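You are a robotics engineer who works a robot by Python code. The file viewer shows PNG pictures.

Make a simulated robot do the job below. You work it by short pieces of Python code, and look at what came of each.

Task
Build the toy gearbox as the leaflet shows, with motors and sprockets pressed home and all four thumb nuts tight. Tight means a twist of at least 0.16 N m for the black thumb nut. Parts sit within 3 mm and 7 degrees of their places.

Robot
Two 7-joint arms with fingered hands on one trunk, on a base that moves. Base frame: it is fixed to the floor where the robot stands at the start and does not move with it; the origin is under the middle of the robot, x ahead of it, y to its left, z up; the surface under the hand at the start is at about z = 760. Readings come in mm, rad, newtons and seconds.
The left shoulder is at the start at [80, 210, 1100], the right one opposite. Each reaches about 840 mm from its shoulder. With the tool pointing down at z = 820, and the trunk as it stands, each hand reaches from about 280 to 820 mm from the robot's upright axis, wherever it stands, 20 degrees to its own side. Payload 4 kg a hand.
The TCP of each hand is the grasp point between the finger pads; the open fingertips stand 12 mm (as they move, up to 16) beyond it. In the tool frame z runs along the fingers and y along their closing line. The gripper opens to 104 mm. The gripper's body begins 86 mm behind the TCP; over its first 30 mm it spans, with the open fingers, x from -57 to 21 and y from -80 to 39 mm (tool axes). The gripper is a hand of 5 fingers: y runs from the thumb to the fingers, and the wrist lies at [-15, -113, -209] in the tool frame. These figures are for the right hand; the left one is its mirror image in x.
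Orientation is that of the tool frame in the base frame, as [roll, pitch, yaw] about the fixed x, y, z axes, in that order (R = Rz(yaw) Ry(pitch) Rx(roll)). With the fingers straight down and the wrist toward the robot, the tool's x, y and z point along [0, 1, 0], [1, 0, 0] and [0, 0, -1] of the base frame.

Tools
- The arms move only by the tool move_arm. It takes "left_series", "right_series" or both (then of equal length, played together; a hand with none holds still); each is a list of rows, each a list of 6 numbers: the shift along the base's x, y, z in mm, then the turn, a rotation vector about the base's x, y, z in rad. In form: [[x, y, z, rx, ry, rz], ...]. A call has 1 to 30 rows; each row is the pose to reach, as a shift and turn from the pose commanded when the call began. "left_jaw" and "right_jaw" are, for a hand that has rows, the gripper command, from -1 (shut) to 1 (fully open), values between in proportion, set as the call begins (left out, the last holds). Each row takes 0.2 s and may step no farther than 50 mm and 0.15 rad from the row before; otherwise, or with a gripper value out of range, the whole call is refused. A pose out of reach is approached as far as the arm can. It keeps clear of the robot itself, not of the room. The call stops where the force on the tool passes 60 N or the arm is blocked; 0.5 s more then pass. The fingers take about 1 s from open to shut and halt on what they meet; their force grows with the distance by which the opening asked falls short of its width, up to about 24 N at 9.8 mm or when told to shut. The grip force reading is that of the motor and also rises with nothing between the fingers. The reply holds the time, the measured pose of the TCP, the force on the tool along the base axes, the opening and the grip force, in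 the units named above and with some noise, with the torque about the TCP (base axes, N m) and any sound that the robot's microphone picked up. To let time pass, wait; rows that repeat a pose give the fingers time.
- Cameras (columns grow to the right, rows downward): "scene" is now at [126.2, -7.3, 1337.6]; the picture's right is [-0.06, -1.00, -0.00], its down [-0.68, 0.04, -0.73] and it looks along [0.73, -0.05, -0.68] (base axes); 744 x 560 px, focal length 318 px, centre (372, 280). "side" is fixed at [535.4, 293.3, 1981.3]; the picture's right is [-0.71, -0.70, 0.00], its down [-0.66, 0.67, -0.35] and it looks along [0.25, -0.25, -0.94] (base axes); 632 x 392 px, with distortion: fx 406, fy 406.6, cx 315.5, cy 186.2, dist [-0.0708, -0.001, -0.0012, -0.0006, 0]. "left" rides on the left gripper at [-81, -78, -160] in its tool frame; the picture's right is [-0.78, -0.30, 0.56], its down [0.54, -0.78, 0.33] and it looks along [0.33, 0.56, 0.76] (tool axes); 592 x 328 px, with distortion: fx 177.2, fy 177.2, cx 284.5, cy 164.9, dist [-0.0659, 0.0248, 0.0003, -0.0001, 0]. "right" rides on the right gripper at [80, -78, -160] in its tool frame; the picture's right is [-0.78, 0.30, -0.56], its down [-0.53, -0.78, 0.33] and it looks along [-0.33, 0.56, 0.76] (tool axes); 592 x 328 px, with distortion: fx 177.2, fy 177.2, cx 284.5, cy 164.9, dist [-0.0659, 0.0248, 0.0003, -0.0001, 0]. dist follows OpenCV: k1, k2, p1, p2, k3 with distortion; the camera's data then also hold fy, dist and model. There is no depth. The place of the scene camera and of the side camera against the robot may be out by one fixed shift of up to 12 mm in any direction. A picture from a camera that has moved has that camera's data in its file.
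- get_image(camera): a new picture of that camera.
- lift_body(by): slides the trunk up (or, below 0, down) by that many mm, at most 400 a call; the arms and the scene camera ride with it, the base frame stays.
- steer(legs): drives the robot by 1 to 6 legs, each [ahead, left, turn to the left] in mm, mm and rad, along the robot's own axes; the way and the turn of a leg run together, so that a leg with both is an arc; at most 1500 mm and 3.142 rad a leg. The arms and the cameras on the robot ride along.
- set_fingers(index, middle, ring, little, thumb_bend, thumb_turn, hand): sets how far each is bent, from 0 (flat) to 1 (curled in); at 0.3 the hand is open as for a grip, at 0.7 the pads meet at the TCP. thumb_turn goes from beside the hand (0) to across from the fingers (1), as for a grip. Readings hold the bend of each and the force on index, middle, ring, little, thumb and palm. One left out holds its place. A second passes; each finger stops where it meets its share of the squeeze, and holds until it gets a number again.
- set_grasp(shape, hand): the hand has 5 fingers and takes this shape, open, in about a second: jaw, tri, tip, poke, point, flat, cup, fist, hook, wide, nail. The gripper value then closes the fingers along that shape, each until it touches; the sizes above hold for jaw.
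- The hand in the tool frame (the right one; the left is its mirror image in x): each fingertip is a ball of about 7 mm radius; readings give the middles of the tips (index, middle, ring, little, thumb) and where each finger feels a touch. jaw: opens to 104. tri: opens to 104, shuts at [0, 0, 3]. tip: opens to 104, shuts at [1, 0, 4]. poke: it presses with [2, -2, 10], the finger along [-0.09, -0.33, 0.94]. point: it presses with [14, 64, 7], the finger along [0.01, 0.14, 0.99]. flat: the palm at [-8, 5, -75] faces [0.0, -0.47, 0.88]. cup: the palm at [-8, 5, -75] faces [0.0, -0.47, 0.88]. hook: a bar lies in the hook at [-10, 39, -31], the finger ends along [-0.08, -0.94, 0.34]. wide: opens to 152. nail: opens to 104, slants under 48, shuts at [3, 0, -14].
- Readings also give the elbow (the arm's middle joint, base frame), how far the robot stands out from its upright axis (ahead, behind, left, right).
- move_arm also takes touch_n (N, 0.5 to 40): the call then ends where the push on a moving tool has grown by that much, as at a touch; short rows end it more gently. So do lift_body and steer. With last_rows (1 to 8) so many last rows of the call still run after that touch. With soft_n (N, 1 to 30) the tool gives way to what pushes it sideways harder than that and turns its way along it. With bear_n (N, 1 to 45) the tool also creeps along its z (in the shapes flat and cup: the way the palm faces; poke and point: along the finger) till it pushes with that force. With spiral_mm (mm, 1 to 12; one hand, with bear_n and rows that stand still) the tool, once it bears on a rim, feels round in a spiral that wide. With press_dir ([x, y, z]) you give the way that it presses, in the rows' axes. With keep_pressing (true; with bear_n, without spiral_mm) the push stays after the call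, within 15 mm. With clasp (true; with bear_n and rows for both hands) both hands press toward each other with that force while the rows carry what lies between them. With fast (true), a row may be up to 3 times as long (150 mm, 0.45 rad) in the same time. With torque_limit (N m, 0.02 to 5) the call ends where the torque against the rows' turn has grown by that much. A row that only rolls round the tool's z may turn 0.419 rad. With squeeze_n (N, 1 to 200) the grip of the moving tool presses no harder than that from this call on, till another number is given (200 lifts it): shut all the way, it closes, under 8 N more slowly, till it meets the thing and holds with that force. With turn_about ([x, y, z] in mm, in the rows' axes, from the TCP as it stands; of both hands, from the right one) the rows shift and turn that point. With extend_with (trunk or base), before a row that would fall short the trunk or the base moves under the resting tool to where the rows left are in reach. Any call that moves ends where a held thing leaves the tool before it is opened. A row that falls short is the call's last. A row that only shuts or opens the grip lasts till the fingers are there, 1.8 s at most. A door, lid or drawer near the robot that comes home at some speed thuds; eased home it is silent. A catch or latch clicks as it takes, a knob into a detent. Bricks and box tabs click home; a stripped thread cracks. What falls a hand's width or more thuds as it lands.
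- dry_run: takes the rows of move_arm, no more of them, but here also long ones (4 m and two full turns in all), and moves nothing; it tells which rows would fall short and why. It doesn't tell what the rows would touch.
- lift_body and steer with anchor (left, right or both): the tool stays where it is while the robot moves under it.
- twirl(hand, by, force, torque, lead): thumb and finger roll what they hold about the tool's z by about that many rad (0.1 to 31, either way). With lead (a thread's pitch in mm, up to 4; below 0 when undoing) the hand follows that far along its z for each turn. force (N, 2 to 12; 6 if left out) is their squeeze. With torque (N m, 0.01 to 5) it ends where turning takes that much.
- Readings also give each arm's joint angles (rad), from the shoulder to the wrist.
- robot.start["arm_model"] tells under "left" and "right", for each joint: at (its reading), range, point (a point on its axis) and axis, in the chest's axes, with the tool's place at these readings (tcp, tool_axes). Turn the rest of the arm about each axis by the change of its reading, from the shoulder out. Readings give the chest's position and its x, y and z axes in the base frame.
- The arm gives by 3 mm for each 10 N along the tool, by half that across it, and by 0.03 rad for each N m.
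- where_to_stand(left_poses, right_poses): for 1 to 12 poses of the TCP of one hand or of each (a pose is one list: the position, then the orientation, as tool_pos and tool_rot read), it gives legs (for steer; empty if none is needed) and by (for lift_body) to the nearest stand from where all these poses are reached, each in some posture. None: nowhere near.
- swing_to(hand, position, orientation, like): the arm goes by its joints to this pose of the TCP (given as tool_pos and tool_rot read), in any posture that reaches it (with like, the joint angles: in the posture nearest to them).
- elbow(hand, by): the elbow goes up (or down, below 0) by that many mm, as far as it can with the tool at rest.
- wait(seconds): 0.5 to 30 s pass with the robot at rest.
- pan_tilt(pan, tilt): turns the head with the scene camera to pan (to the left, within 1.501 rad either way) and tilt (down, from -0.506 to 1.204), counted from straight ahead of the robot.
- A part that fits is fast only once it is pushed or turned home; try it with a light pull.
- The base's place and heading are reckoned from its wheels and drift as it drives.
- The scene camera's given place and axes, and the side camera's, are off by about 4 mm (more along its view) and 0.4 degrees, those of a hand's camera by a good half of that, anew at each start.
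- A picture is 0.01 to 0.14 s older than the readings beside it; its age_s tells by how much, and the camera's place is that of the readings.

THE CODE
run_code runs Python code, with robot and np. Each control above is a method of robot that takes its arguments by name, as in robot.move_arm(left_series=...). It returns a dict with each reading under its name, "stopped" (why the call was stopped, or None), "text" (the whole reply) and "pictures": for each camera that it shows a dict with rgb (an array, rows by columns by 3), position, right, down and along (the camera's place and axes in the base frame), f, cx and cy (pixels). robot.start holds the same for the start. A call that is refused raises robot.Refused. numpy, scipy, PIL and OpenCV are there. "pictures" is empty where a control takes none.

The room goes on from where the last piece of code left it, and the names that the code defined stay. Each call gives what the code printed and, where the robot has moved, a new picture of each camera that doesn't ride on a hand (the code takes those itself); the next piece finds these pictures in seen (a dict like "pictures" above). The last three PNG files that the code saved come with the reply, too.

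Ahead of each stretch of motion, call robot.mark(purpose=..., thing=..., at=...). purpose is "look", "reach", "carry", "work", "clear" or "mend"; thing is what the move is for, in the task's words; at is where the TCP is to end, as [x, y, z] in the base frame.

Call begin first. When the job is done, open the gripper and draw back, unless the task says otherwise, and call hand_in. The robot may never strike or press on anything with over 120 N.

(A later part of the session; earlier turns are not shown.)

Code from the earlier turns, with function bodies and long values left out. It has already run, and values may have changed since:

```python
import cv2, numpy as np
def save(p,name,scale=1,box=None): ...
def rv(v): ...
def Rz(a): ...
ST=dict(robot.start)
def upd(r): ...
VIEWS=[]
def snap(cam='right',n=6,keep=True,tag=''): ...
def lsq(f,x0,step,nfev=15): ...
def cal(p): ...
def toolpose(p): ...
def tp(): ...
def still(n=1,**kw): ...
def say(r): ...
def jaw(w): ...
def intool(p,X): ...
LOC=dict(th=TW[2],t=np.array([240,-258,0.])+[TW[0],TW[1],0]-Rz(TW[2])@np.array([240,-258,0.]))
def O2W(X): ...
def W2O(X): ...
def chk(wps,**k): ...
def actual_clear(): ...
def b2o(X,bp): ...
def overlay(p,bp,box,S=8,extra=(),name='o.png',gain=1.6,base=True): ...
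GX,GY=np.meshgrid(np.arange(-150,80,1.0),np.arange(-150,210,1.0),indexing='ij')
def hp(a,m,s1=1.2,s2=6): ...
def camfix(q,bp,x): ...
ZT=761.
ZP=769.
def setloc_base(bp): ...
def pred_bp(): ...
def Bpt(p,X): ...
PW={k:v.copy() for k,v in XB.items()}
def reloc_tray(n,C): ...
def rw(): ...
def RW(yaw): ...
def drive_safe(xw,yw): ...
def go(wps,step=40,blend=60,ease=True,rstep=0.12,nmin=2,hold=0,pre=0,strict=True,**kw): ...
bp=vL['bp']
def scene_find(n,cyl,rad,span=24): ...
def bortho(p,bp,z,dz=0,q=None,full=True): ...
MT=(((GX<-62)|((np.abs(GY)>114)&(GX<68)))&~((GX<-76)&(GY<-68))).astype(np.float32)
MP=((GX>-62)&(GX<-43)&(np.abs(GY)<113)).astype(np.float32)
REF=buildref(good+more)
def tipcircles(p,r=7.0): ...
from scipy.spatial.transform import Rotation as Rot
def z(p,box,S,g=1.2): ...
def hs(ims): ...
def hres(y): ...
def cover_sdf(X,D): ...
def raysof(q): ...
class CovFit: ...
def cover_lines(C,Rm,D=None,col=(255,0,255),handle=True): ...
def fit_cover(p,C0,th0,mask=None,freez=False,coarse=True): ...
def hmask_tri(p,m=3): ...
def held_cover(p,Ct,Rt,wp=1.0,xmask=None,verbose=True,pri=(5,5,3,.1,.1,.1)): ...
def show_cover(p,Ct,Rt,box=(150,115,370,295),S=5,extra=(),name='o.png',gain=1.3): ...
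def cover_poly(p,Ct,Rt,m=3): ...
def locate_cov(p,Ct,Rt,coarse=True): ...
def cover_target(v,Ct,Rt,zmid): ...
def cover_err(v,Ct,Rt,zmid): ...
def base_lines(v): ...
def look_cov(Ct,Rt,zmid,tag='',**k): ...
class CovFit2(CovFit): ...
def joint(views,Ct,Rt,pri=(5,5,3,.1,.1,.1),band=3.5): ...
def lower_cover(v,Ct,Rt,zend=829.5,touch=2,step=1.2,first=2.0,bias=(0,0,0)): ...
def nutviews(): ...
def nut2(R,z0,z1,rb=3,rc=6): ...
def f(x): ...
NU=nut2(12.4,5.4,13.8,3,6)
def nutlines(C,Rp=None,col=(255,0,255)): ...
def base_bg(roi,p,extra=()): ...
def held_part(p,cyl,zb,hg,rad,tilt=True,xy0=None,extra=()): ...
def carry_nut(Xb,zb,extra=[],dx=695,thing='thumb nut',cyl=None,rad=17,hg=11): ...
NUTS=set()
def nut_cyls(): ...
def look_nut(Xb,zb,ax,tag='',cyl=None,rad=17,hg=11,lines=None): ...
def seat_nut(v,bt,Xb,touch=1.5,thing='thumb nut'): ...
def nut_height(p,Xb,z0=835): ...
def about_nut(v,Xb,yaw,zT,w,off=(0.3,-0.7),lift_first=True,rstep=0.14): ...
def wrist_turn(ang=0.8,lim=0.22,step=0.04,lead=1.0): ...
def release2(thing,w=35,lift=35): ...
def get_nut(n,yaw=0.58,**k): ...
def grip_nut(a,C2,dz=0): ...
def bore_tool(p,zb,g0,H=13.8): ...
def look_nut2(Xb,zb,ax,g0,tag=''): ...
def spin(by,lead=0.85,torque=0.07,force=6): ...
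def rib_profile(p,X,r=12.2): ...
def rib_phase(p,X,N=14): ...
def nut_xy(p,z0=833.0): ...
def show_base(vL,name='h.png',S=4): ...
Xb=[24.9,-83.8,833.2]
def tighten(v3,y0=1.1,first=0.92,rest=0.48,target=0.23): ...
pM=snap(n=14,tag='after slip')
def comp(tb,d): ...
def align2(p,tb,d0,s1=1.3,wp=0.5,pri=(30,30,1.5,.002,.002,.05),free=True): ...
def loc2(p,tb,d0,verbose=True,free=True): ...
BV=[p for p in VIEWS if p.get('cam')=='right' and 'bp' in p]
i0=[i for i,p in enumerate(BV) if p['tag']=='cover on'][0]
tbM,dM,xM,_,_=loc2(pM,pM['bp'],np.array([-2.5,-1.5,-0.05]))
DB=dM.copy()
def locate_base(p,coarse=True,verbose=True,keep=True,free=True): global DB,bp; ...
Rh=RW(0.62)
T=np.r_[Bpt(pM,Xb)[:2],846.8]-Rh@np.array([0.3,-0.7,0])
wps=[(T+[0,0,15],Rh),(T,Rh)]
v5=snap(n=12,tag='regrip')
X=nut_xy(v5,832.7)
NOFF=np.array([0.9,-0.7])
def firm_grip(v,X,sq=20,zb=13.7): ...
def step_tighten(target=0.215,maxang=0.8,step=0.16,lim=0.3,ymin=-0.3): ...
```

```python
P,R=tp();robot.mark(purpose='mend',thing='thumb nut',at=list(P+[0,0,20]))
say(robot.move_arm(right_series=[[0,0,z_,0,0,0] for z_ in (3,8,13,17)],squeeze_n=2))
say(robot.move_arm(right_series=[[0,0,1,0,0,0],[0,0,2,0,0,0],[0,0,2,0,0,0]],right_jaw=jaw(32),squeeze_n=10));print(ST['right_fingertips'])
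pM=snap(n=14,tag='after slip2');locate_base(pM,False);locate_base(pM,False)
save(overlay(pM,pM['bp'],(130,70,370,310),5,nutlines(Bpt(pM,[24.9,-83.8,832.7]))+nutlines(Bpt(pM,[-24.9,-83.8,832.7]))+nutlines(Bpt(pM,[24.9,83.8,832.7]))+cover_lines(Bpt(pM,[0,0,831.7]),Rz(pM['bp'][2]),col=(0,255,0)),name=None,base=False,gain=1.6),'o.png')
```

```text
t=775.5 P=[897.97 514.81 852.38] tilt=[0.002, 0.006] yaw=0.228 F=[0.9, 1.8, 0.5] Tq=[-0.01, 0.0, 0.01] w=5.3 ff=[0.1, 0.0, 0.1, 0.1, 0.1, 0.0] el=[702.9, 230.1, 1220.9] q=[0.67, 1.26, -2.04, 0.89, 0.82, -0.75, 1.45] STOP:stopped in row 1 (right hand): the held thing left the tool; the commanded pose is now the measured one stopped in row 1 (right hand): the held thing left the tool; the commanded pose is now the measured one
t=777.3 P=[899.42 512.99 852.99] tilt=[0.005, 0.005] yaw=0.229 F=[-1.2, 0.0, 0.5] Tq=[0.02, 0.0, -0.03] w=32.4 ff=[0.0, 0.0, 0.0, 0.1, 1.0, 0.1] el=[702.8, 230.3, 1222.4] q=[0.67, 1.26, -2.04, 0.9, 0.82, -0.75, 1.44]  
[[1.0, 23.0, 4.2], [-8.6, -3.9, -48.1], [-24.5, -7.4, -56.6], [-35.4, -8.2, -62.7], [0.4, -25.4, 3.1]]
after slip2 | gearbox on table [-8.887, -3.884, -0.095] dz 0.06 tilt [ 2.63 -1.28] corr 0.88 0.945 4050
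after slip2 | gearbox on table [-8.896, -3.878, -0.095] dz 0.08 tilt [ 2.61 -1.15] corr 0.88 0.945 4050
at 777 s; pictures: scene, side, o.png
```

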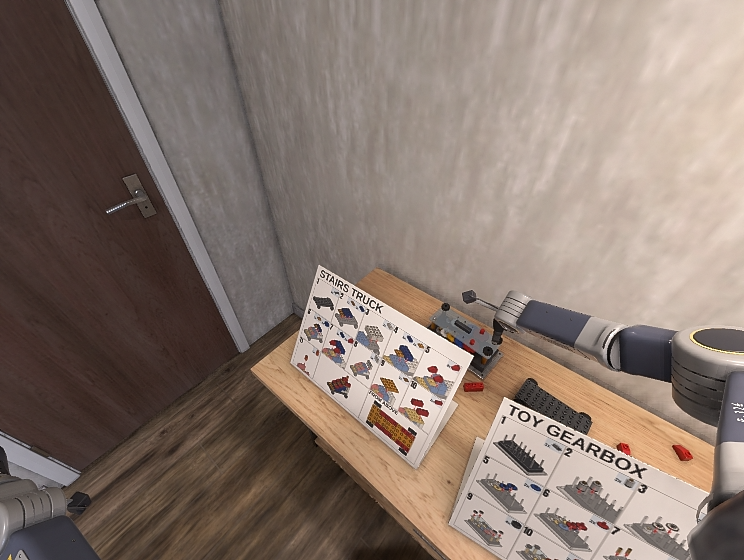

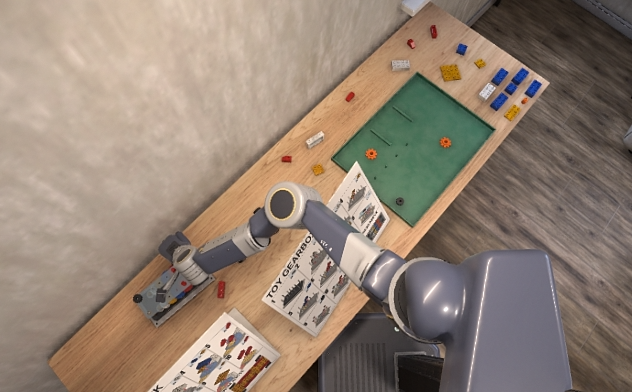

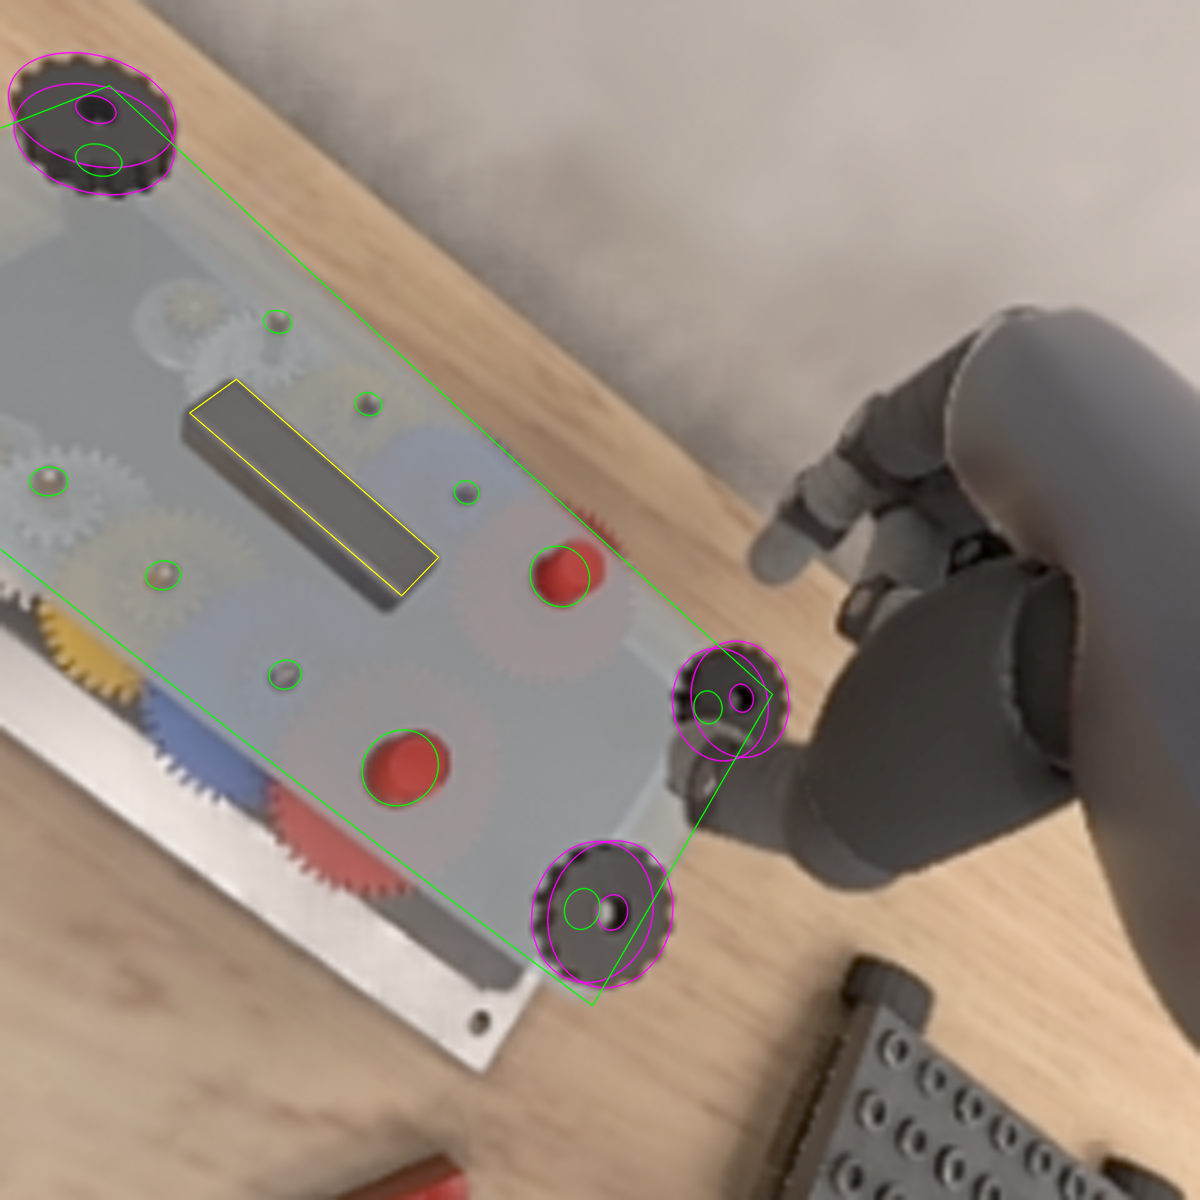

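```python
Rh=RW(0.6);A=Bpt(pM,[Xb[0],Xb[1],832.7]);T=A+[0,0,13.2]-Rh@np.r_[NOFF,0];P,R=tp()
robot.mark(purpose='mend',thing='thumb nut',at=list(T))
wps=[(np.r_[T[:2],P[2]+0.5],Rh),(T,Rh)];print(chk(wps,step=6,blend=2))
say(go(wps,step=6,blend=2))
v5=snap(n=12,tag='regrip');locate_base(v5,False);X=nut_xy(v5,832.7);ph0=rib_phase(v5,X)[0]-v5['db'][2];print('nut in tool',intool(v5,X),'phase',ph0,X-Bpt(v5,[Xb[0],Xb[1],832.7]),ST['right_fingertips'][0],ST['right_fingertips'][4]);nut_height(v5,Xb,833)
save(hs([z(v5,(245,175,305,235),7,2),overlay(v5,bp,(245,175,305,235),7,nutlines(X)+tipcircles(v5),name=None,base=False,gain=2)]),'o.png')
```

```text
minclear 63 wr row 0/8; end q [ 0.77  1.27 -2.12  0.89  1.12 -0.4   0.8 ] elbow [ 706.93  201.01 1227.66]
t=779.4 P=[892.9  507.09 846.57] tilt=[-0.002, -0.005] yaw=0.684 F=[0.0, -0.5, 0.5] Tq=[0.03, -0.04, -0.03] w=31.6 ff=[0.0, 0.0, 0.0, 0.0, 0.1, 0.0] el=[709.8, 197.0, 1230.4] q=[0.78, 1.29, -2.12, 0.92, 1.09, -0.42, 0.84]  
regrip | gearbox on table [-8.904, -3.815, -0.097] dz 0.09 tilt [-0.55  0.58] corr 0.9 0.884 4050
nut in tool [ 1.51 -1.79 13.76] phase -0.05583916968878393 [ 0.23 -0.57  0.  ] [1.0, 23.0, 4.2] [0.1, -23.5, 3.5]
nut bottom z if on axis 832.94 9.2
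 free xy [ 0.07 -0.54] 8.1
at 779 s; pictures: scene, side, o.png
```

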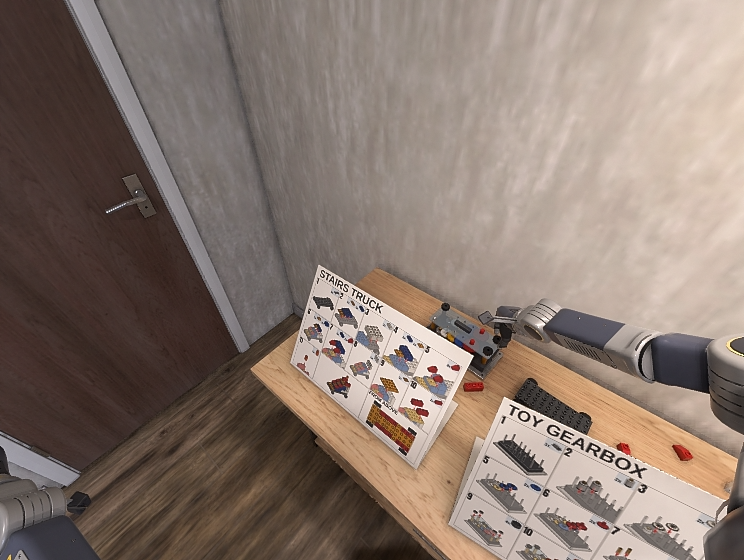

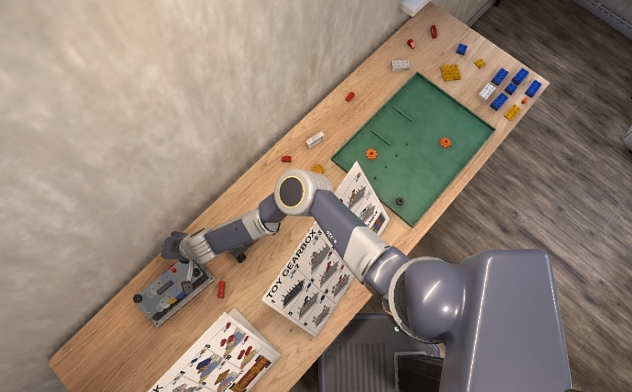

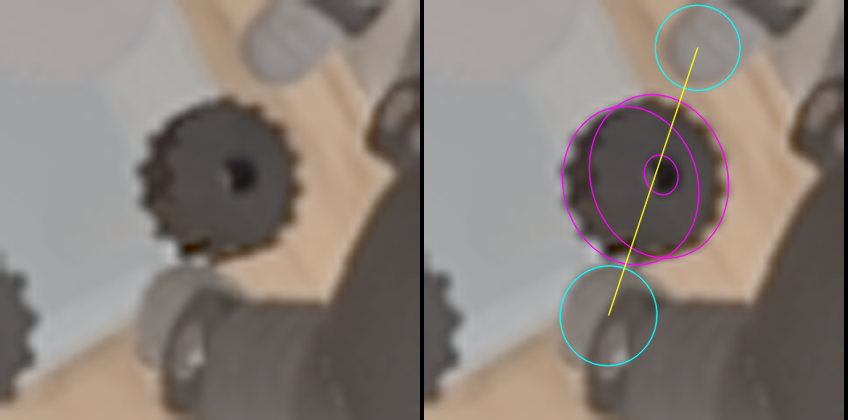

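```python
def low_grip(v,X,sq=18,zb=12.4):
    t=intool(v,X);P,R=toolpose(v);d=R@np.array([t[0]-NOFF[0],t[1]-NOFF[1],t[2]-zb]);row=list(map(float,np.r_[d,0,0,0]))
    if np.linalg.norm(d)>0.7: r=robot.move_arm(right_series=[row]);upd(r);print('pre',r['right_finger forces'],r.get('right_touch'))
    r=say(robot.move_arm(right_series=[[0,0,0,0,0,0]]*4,right_jaw=-1,squeeze_n=sq));print(ST['right_fingertips'][0],ST['right_fingertips'][4],r.get('right_touch'),r.get('right_mean force'));return r
def quick_tighten(steps=(0.24,0.12,0.12,0.12,0.12),target=0.2,wopen=31):
    log=[];tot=0;why='range';R=tp()[1]
    for s in steps:
        ta=rv([0,0,-tot])@R@np.r_[NOFF,0];n=int(round(s/0.12))
        r=robot.move_arm(right_series=[[0,0,0,0,0,-0.12*(i+1)] for i in range(n)],turn_about=list(map(float,ta)));upd(r);tot+=s
        tq=r['right_wrist_torque'][2];ft=r['right_fingertips'];log.append(tq)
        print(f"t={r['time']} wrist -{tot:.2f} Tq {r['right_wrist_torque']} F {r['right_force']} ff {r['right_finger forces'][0]},{r['right_finger forces'][4]} tips {ft[0]} {ft[4]} touch {r.get('right_touch',[0]*5)[0]} {r.get('right_touch',[0]*5)[4]}",r['stopped'] or '')
        if r['stopped']: why='stopped';break
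        if tq>=target+0.04 or (len(log)>=2 and (log[-1]+log[-2])/2>=target): why='tight';break
        if ft[4][0]>4.2 or ft[4][2]<0.8 or np.hypot(*r['right_force'][:2])>6 or r['right_force'][2]>4: why='creep';break
    if why!='stopped': say(still(1,right_jaw=jaw(wopen)))
    p=snap(n=10,tag='open');locate_base(p,False);X=nut_xy(p,832.7);ph=rib_phase(p,X)[0]-p['db'][2];print(why,'phase',round(ph,3),'nut in tool',intool(p,X))
    save(hs([z(p,(245,175,305,235),6,2),overlay(p,bp,(245,175,305,235),6,nutlines(X)+tipcircles(p),name=None,base=False,gain=2)]),'o.png');return p,ph,why,log
low_grip(v5,X)
p,ph,why,log=quick_tighten();print('nut turned',round((ph-ph0-0.05)%(2*np.pi/14)-2*np.pi/14+0.05,2))
```

```text
pre [0.0, 0.1, 0.1, 0.0, 0.1, 0.1] None
t=782.0 P=[889.86 512.84 843.53] tilt=[-0.006, 0.002] yaw=0.692 F=[3.0, 10.4, -1.4] Tq=[-0.02, -0.04, 0.0] w=15.3 ff=[11.5, 0.1, 0.0, 0.0, 0.0, 0.0] el=[707.9, 202.2, 1229.3] q=[0.78, 1.28, -2.12, 0.92, 1.09, -0.41, 0.85]  
[1.8, 7.8, 2.3] [8.6, -2.1, -1.7] [[-0.7, 4.9, 1.5], None, None, None, None] [-0.71, 1.31, 0.21]
t=783.4 wrist -0.24 Tq [0.0, 0.0, 0.01] F [0.8, 4.0, 0.3] ff 0.0,0.0 tips [1.3, 8.3, 3.1] [8.2, 4.0, -1.2] touch 0 0 stopped in row 2 (right hand): the held thing left the tool; the commanded pose is now the measured one
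open | gearbox on table [-9.064, -6.865, -0.107] dz 0.35 tilt [ 0.44 -0.57] corr 0.889 0.932 4050
stopped phase 0.107 nut in tool [-10.    -4.56  14.96]
nut turned -0.29
at 783 s; pictures: scene, side, o.png
```

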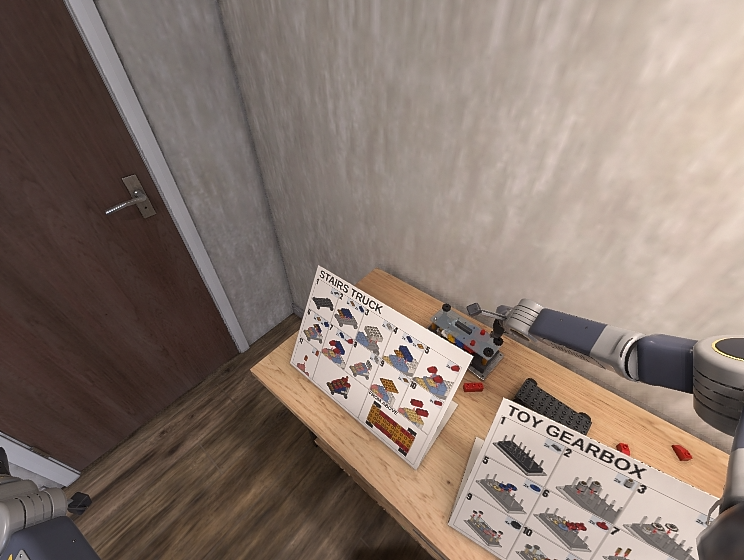

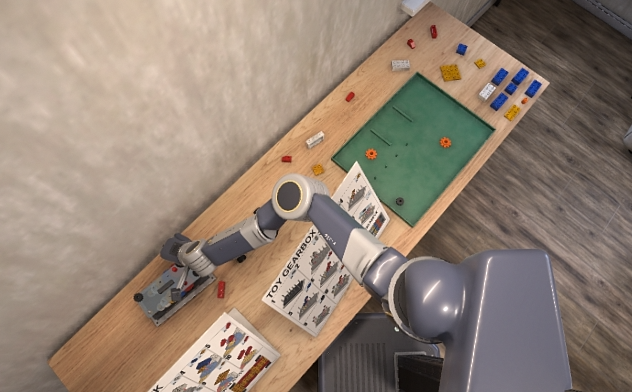

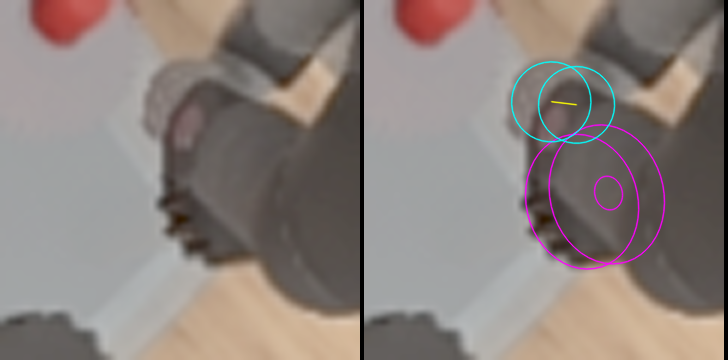

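```python
P,R=tp();robot.mark(purpose='mend',thing='thumb nut',at=list(P+[0,0,24]))
r=say(robot.move_arm(right_series=[[0,0,z_,0,0,0] for z_ in (3,9,16,22,24)],squeeze_n=2))
P1,R=tp()
if P1[2]<866: r=say(robot.move_arm(right_series=[[0,0,float(z_),0,0,0] for z_ in np.linspace(0,870-P1[2],4)[1:]],squeeze_n=2))
pM=snap(n=14,tag='after slip3');locate_base(pM,False);locate_base(pM,False)
save(overlay(pM,pM['bp'],(130,40,400,310),4,nutlines(Bpt(pM,[24.9,-83.8,832.7]))+nutlines(Bpt(pM,[-24.9,-83.8,832.7]))+nutlines(Bpt(pM,[24.9,83.8,832.7]))+[(W2O(np.array([[x_,y_,761] for y_ in np.linspace(300,650,15)])),(0,255,255)) for x_ in (1020,1040,1060,1080)],name=None,base=False,gain=1.6),'o.png');print(O2W(tp()[0]))
```

```text
t=784.6 P=[888.91 512.65 856.46] tilt=[-0.0, 0.023] yaw=0.458 F=[0.4, -0.6, 3.3] Tq=[0.03, 0.01, 0.03] w=5.0 ff=[0.0, 0.0, 0.0, 0.1, 5.2, 0.1] el=[706.4, 206.0, 1226.5] q=[0.76, 1.27, -2.06, 0.97, 0.84, -0.6, 1.24] STOP:stopped in row 4 (right hand): the held thing left the tool; the commanded pose is now the measured one stopped in row 4 (right hand): the held thing left the tool; the commanded pose is now the measured one
t=785.7 P=[889.82 512.15 868.8 ] tilt=[-0.003, 0.021] yaw=0.458 F=[0.6, 0.2, -0.3] Tq=[-0.01, 0.03, -0.06] w=0.0 ff=[0.0, 0.1, 0.0, 0.0, 0.0, 0.0] el=[710.7, 202.7, 1233.2] q=[0.78, 1.3, -2.05, 1.01, 0.85, -0.62, 1.23]  
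after slip3 | gearbox on table [-9.05, -7.023, -0.107] dz 0.4 tilt [ 0.72 -0.65] corr 0.9 0.948 4050
after slip3 | gearbox on table [-9.052, -7.03, -0.107] dz 0.36 tilt [ 0.88 -0.44] corr 0.9 0.948 4050
[941.63 421.94 868.8 ]
at 786 s; pictures: scene, side, o.png
```

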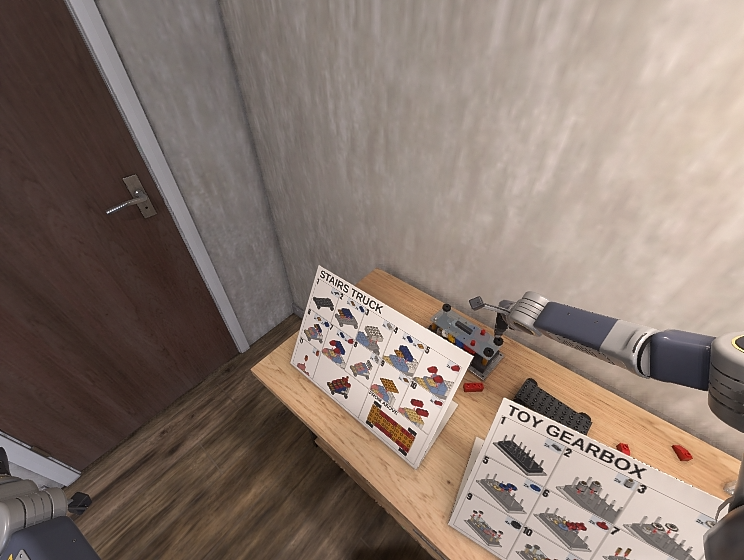

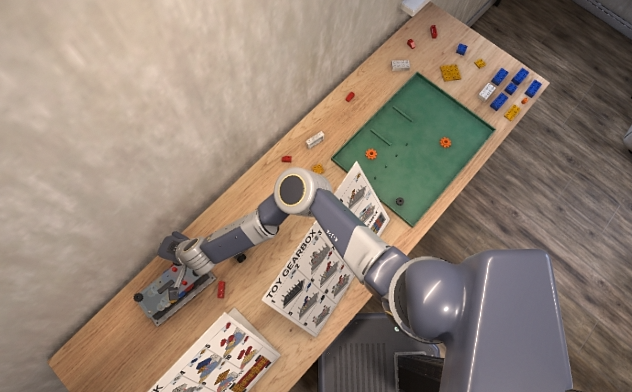

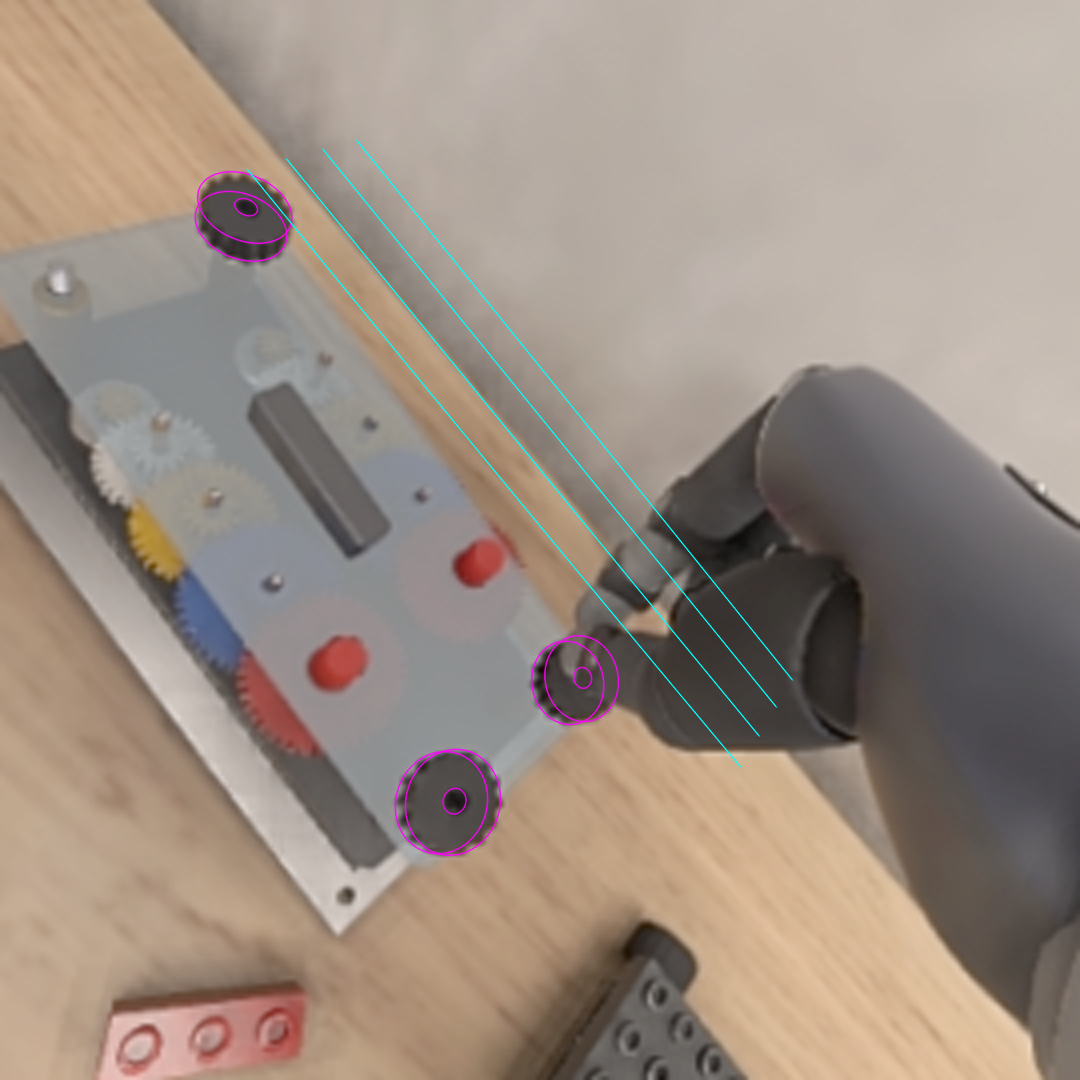

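```python
say(robot.set_grasp(shape='tri',hand='right'))
NOFF=np.array([0.3,0.6])
Rh=RW(0.62);A=Bpt(pM,[Xb[0],Xb[1],832.7]);T=A+[0,0,13.4]-Rh@np.r_[NOFF,0];P,R=tp()
robot.mark(purpose='work',thing='thumb nut',at=list(T))
say(go([(T+[0,0,20],Rh)],step=6,rstep=0.08,right_jaw=jaw(33),squeeze_n=10,nmin=4));print(ST['right_fingertips'])
p=snap(n=10,tag='tri above');locate_base(p,False);X=nut_xy(p,832.7);t=intool(p,X);print('nut in tool',t)
P,R=toolpose(p);d=R@np.array([t[0]-NOFF[0],t[1]-NOFF[1],t[2]-13.4])
say(robot.move_arm(right_series=[[float(d[0]),float(d[1]),float(d[2]*s),0,0,0] for s in (0.2,0.5,0.75,0.92,1)],touch_n=3));print(ST['right_fingertips'])
v5=snap(n=12,tag='regrip');locate_base(v5,False);X=nut_xy(v5,832.7);ph0=rib_phase(v5,X)[0]-v5['db'][2];print('nut in tool',intool(v5,X),'phase',ph0,X-Bpt(v5,[Xb[0],Xb[1],832.7]))
save(hs([z(v5,(240,165,315,240),7,2),overlay(v5,bp,(240,165,315,240),7,nutlines(X)+tipcircles(v5),name=None,base=False,gain=2)]),'o.png')
```

```text
t=786.6 P=[889.72 512.11 868.7 ] tilt=[-0.003, 0.021] yaw=0.458 F=[0.4, -0.4, -0.2] Tq=[-0.03, 0.03, -0.01] w=96.5 ff=[0.0, 0.0, 0.1, 0.1, 0.1, 0.0] el=[710.7, 202.7, 1233.2] q=[0.78, 1.3, -2.05, 1.01, 0.85, -0.62, 1.23]  
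t=788.3 P=[890.37 503.59 866.9 ] tilt=[0.003, 0.005] yaw=0.708 F=[-0.8, -0.5, -0.9] Tq=[-0.01, -0.02, 0.01] w=37.6 ff=[0.1, 0.0, 0.1, 0.0, 0.1, 0.0] el=[713.1, 186.3, 1244.0] q=[0.82, 1.33, -2.12, 1.0, 1.08, -0.43, 0.83]  
[[9.0, 25.2, 4.0], [-9.6, 24.9, 3.3], [-24.8, -7.2, -55.3], [-36.4, -7.7, -61.5], [0.4, -24.6, 1.6]]
tri above | gearbox on table [-9.01, -6.664, -0.109] dz 0.47 tilt [0.5  1.33] corr 0.909 0.893 4050
nut in tool [-0.75 -0.4  33.8 ]
t=789.7 P=[889.76 501.06 845.56] tilt=[0.004, 0.003] yaw=0.708 F=[-0.4, -0.3, 0.4] Tq=[0.0, 0.05, 0.02] w=34.0 ff=[0.1, 0.0, 0.1, 0.0, 0.0, 0.0] el=[709.1, 191.0, 1230.8] q=[0.81, 1.27, -2.12, 0.94, 1.06, -0.4, 0.83]  
[[8.8, 24.1, 4.1], [-9.7, 24.4, 3.7], [-24.8, -7.2, -55.3], [-36.4, -7.7, -61.5], [0.5, -24.9, 3.5]]
regrip | gearbox on table [-9.001, -6.651, -0.108] dz -0.6 tilt [-1.54  0.62] corr 0.91 0.881 4050
nut in tool [ 0.6   1.72 13.35] phase -0.05054292225414146 [-0.06 -0.52  0.  ]
at 790 s; pictures: scene, side, o.png
```

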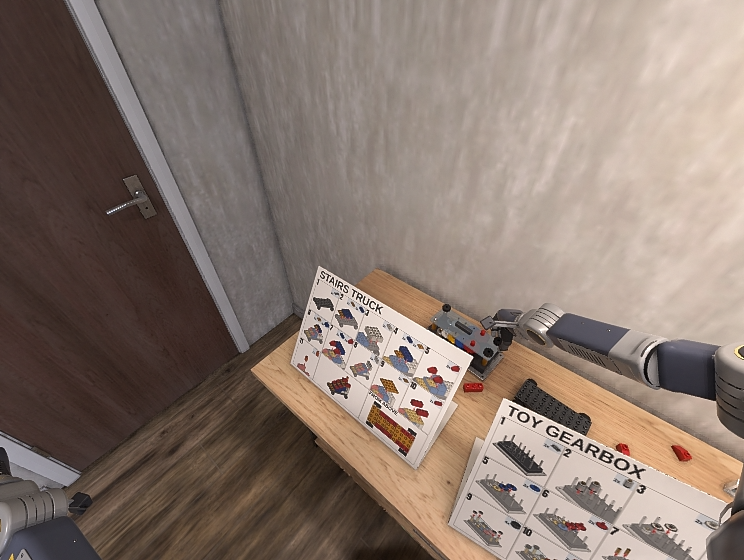

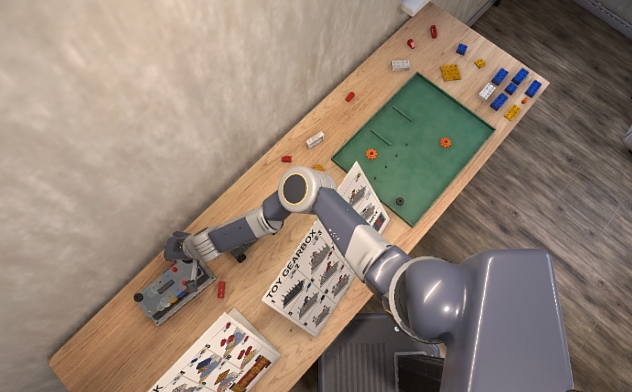

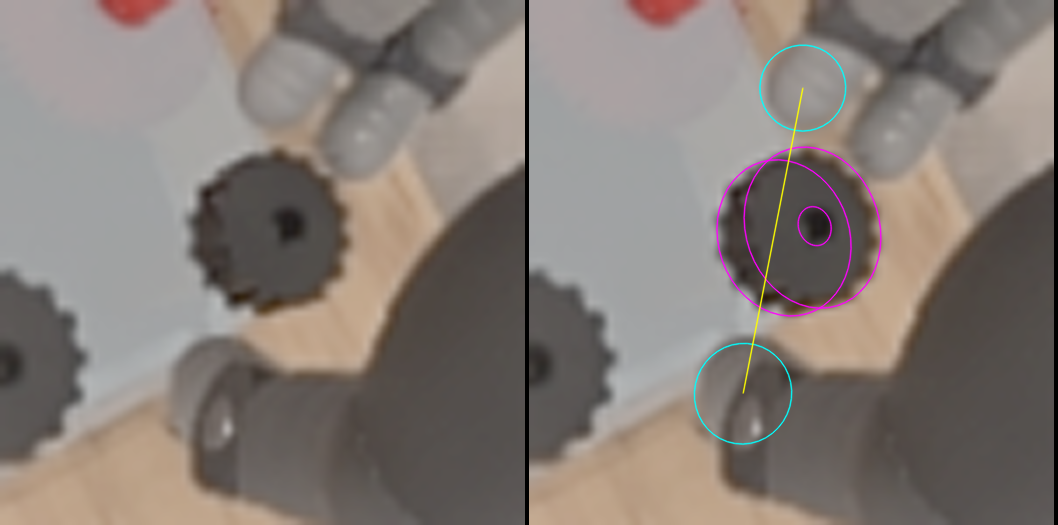

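```python
def tri_state(r):
    ft=r['right_fingertips'];t=r.get('right_touch',[None]*5);print('   tips',ft[0],ft[1],ft[4],'touch',t[0],t[1],t[4],'meanF',r.get('right_mean force'))
    ff=r['right_finger forces'];return ff[4]>2 and ff[0]>0.5 and ff[1]>0.5 and abs(ft[4][0])<4 and ft[4][1]<-12
r=say(robot.move_arm(right_series=[[0,0,-0.4,0,0,0]]*4,right_jaw=-1,squeeze_n=7.5));ok=tri_state(r)
if ok:
    r=say(still(3,right_jaw=-1,squeeze_n=20));ok=tri_state(r)
print(ok)
if not ok: say(still(1,right_jaw=jaw(33)))
g0=snap(n=4,tag='tri firm');save(z(g0,(240,165,315,240),7,2),'o.png')
```

```text
t=791.5 P=[889.4  501.16 847.04] tilt=[0.004, 0.002] yaw=0.706 F=[1.6, -0.2, -0.1] Tq=[0.01, 0.01, 0.01] w=20.2 ff=[2.2, 3.5, 0.1, 0.1, 3.8, 0.1] el=[709.1, 191.0, 1230.8] q=[0.81, 1.27, -2.12, 0.94, 1.06, -0.4, 0.83]  
   tips [7.4, 16.8, 4.0] [-7.7, 15.4, 3.9] [0.0, -16.0, 3.2] touch [6.4, 12.7, 4.3] [-5.9, 12.0, 4.2] [-0.2, -12.0, 3.1] meanF [1.58, 0.4, 0.03]
t=792.3 P=[889.03 501.03 846.85] tilt=[0.004, 0.003] yaw=0.707 F=[1.7, -0.3, -0.3] Tq=[-0.01, -0.04, 0.02] w=19.6 ff=[5.7, 7.1, 0.1, 0.1, 12.5, 0.0] el=[709.1, 191.0, 1230.8] q=[0.81, 1.27, -2.12, 0.94, 1.06, -0.4, 0.83]  
   tips [8.7, 15.5, 2.5] [-8.6, 15.8, 4.4] [0.2, -16.1, 2.2] touch [7.0, 12.7, 3.6] [-6.9, 11.9, 4.6] [-0.8, -11.5, 1.5] meanF [1.12, -0.07, 0.02]
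True
at 792 s; pictures: scene, side, o.png
```

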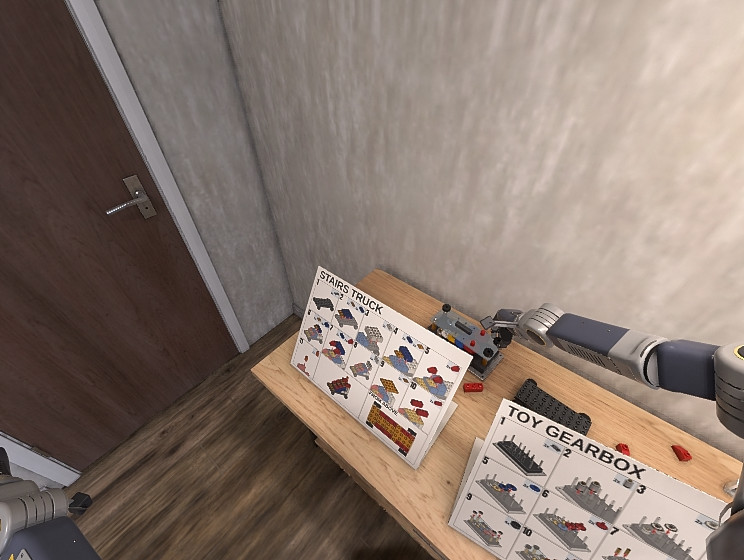

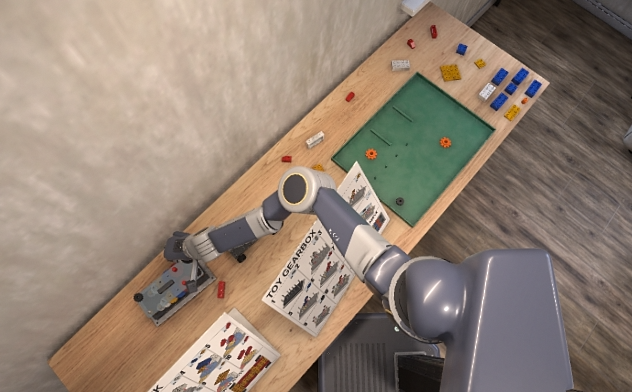

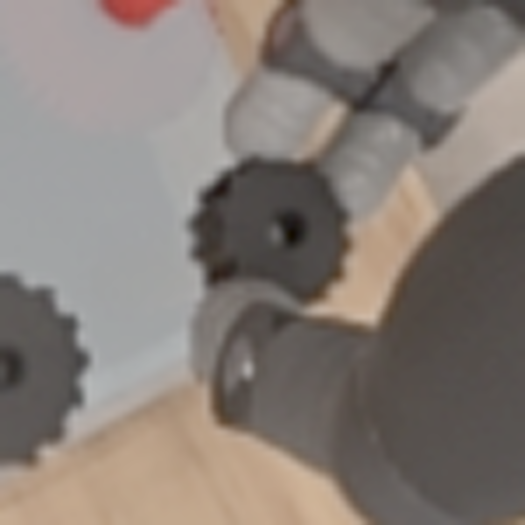

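```python
def quick_tighten(steps=(0.16,0.12,0.12,0.12,0.12,0.12),target=0.205,wopen=32):
    log=[];tot=0;why='range';R=tp()[1]
    for s in steps:
        ta=rv([0,0,-tot])@R@np.r_[NOFF,0];n=int(np.ceil(s/0.085))
        r=robot.move_arm(right_series=[[0,0,0,0,0,-s*(i+1)/n] for i in range(n)],turn_about=list(map(float,ta)));upd(r);tot+=s
        tq=r['right_wrist_torque'][2];ft=r['right_fingertips'];ff=r['right_finger forces'];log.append(tq)
        print(f"t={r['time']} wrist -{tot:.2f} Tq {r['right_wrist_torque']} F {r['right_force']} ff {ff[0]},{ff[1]},{ff[4]}",r['stopped'] or '');ok=tri_state(r)
        if r['stopped']: why='stopped';break
        if tq>=target+0.045 or (len(log)>=2 and (log[-1]+log[-2])/2>=target): why='tight';break
        if not ok or ft[4][2]<0.6 or np.hypot(*r['right_force'][:2])>6 or r['right_force'][2]>4: why='creep';break
    if why!='stopped': say(still(1,right_jaw=jaw(wopen)))
    p=snap(n=10,tag='open');locate_base(p,False);X=nut_xy(p,832.7);ph=rib_phase(p,X)[0]-p['db'][2];print(why,'phase',round(ph,3),'nut in tool',intool(p,X))
    save(hs([z(p,(240,165,315,240),6,2),overlay(p,bp,(240,165,315,240),6,nutlines(X)+tipcircles(p),name=None,base=False,gain=2)]),'o.png');return p,ph,why,log
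p,ph,why,log=quick_tighten();print('nut turned',round((ph-ph0-0.05)%(2*np.pi/14)-2*np.pi/14+0.05,2))
```

```text
t=793.3 wrist -0.16 Tq [-0.02, -0.01, 0.07] F [0.0, 0.9, -0.6] ff 8.9,9.6,16.7 
   tips [8.6, 15.0, 3.8] [-7.9, 15.9, 4.2] [-2.4, -16.3, 2.0] touch [5.9, 10.4, 3.2] [-6.4, 12.8, 3.9] [-0.9, -11.1, 2.2] meanF None
t=794.1 wrist -0.28 Tq [0.04, -0.01, 0.14] F [0.4, 1.5, -0.3] ff 10.0,10.0,17.3 
   tips [8.6, 15.0, 3.8] [-7.9, 15.9, 4.2] [-3.7, -15.1, 2.3] touch [6.0, 10.7, 2.5] [-5.6, 11.8, 4.0] [-2.0, -11.1, 2.2] meanF None
t=794.7 wrist -0.40 Tq [0.03, -0.05, 0.24] F [-0.9, 2.1, 0.0] ff 9.7,9.5,17.5 
   tips [9.1, 14.5, 2.7] [-10.3, 16.0, 3.3] [-1.9, -14.9, 2.3] touch [6.5, 10.8, 3.2] [-8.7, 12.3, 4.0] [-2.9, -9.7, 1.7] meanF None
t=795.5 wrist -0.52 Tq [0.02, -0.05, 0.29] F [-1.5, 3.9, -0.3] ff 11.6,10.0,17.8 
   tips [9.1, 14.5, 2.7] [-10.3, 16.0, 3.3] [-1.9, -14.9, 2.3] touch [5.9, 10.5, 2.7] [-8.4, 12.8, 4.1] [-1.7, -10.0, 2.3] meanF None
t=797.6 P=[886.8  505.04 845.46] tilt=[0.003, 0.0] yaw=0.204 F=[-0.3, 0.4, 0.2] Tq=[-0.01, 0.02, -0.02] w=30.4 ff=[0.1, 0.0, 0.0, 0.0, 0.0, 0.1] el=[704.0, 217.8, 1210.7] q=[0.71, 1.23, -2.0, 0.94, 0.74, -0.8, 1.49]  
open | gearbox on table [-8.994, -7.028, -0.106] dz -0.09 tilt [ 1.57 -2.02] corr 0.915 0.951 4050
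tight phase -0.118 nut in tool [-1.56  1.83 12.95]
nut turned -0.07
at 798 s; pictures: scene, side, o.png
```

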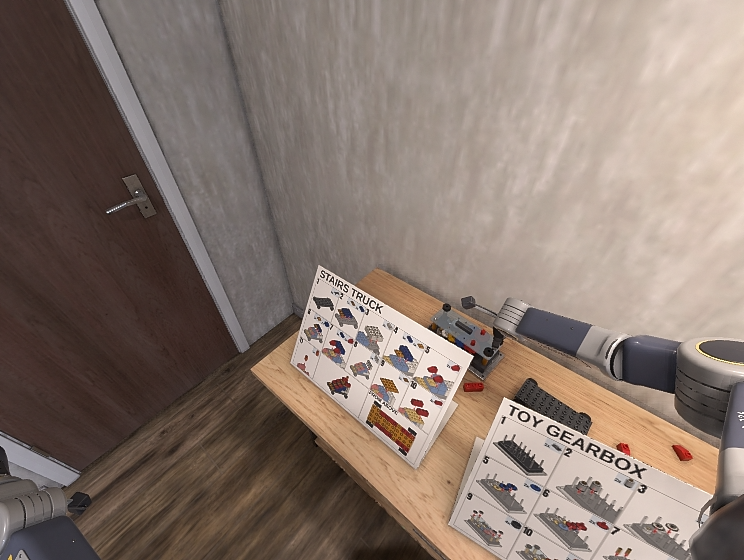

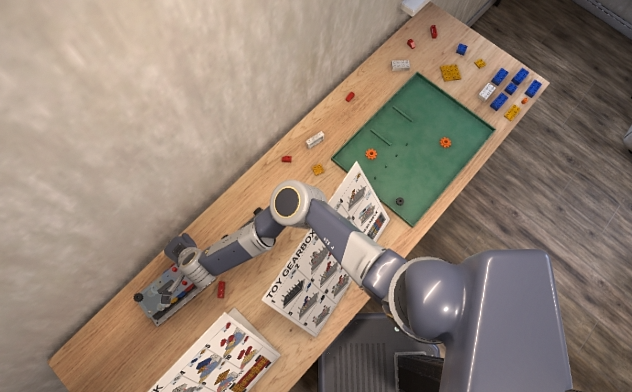

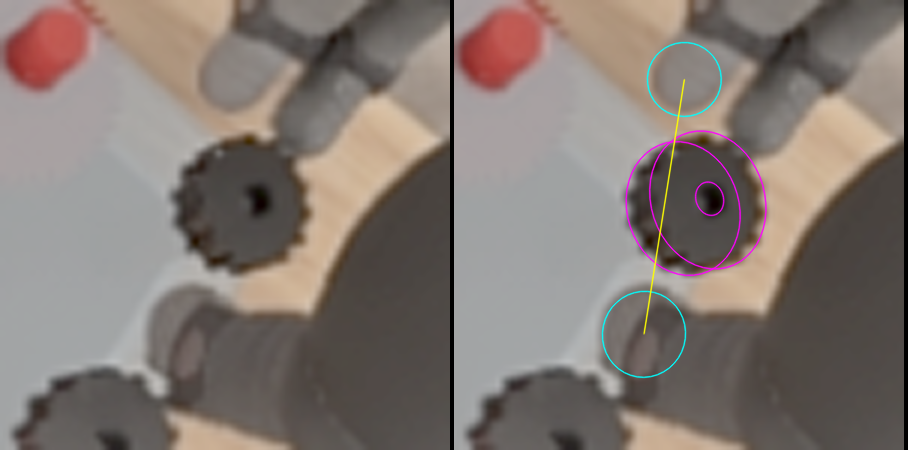

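```python
def lift_clear(thing,lift=35):
    P,R=tp();E=W2O(np.r_[rw()[:2]+[695,185],920]);E[:2]=P[:2]+np.clip(E[:2]-P[:2],-40,40);robot.mark(purpose='clear',thing=thing,at=list(E))
    wps=[(P+[0,0,lift],R),(E,RW(0.58))];print(chk(wps,step=34,blend=18))
    say(go(wps,step=34,blend=18));print(actual_clear())
    v=snap(n=12,tag='left');locate_base(v);return v
vL=lift_clear('thumb nut');NUTS.add((1,-1));show_base(vL)
robot.mark(purpose='reach',thing='thumb nut',at=list(W2O(np.r_[PW['n1'][:2],777.5])))
say(robot.set_grasp(shape='tip',hand='right'))
X=PW['n1'];drive_safe(242,X[1]-165)
reloc_tray('n1',scene_find('n1',NU,17))
X=W2O(PW['n1']);P,R=tp()
for yw in (0.58,0.4,0.2):
    wps=[(np.r_[X[:2]+[130,-70],900],None),(np.r_[X[:2]+[15,-25],855],RW(yw)),(np.r_[X[:2],806],RW(yw))];print(yw,chk(wps))
```

```text
minclear 54 wr row 0/7; end q [ 0.87  1.41 -2.02  1.14  1.07 -0.58  0.88] elbow [ 714.92  174.12 1266.22]
t=800.0 P=[886.06 505.39 918.89] tilt=[0.001, -0.001] yaw=0.645 F=[-0.9, 0.1, 0.0] Tq=[-0.01, 0.02, 0.0] w=30.6 ff=[0.1, 0.0, 0.0, 0.1, 0.1, 0.0] el=[713.0, 172.0, 1264.3] q=[0.88, 1.4, -2.01, 1.14, 1.03, -0.6, 0.91]  
{'up': 186, 'fore': 133, 'wr': 116, 'hand': 131, 'cam': 93}
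left | gearbox on table [-9.019, -6.816, -0.109] dz -0.85 tilt [ 0.81 -0.61] corr 0.927 0.929 4050
t=800.9 P=[886.09 505.38 918.91] tilt=[0.001, -0.001] yaw=0.645 F=[-0.1, -0.3, 0.0] Tq=[-0.01, -0.02, -0.02] w=98.1 ff=[0.0, 0.0, 0.0, 0.0, 0.0, 0.0] el=[713.0, 172.0, 1264.3] q=[0.88, 1.4, -2.01, 1.14, 1.03, -0.6, 0.91]  
drive clearance (np.float64(60.061540547641584), 'cam')
leg [-398.   -396.22    0.  ] world [ 233.01 -329.93] 0.779 None
t=804.6 P=[931.17 -57.75 919.24] tilt=[0.001, -0.001] yaw=0.643 F=[-1.0, -1.0, -0.4] Tq=[0.03, 0.01, 0.0] w=98.1 ff=[0.1, 0.0, 0.0, 0.0, 0.1, 0.0] el=[761.2, -394.0, 1263.7] q=[0.88, 1.4, -2.01, 1.14, 1.03, -0.6, 0.91]  
scene: shift [-1.95 -5.14] 8.3
0.58 minclear 28 box row 11/12; end q [ 1.12  0.77 -2.31  1.74 -0.11 -1.15  1.6 ] elbow [ 669.87 -441.56 1101.63]
0.4 minclear 31 box row 11/12; end q [ 1.02  0.75 -2.26  1.72 -0.08 -1.31  1.77] elbow [ 671.11 -419.66 1096.74]
0.2 minclear 39 box row 11/12; end q [ 0.9   0.73 -2.19  1.68 -0.02 -1.46  1.94] elbow [ 670.66 -394.69 1092.2 ]
at 805 s; pictures: scene, side, h.png
```

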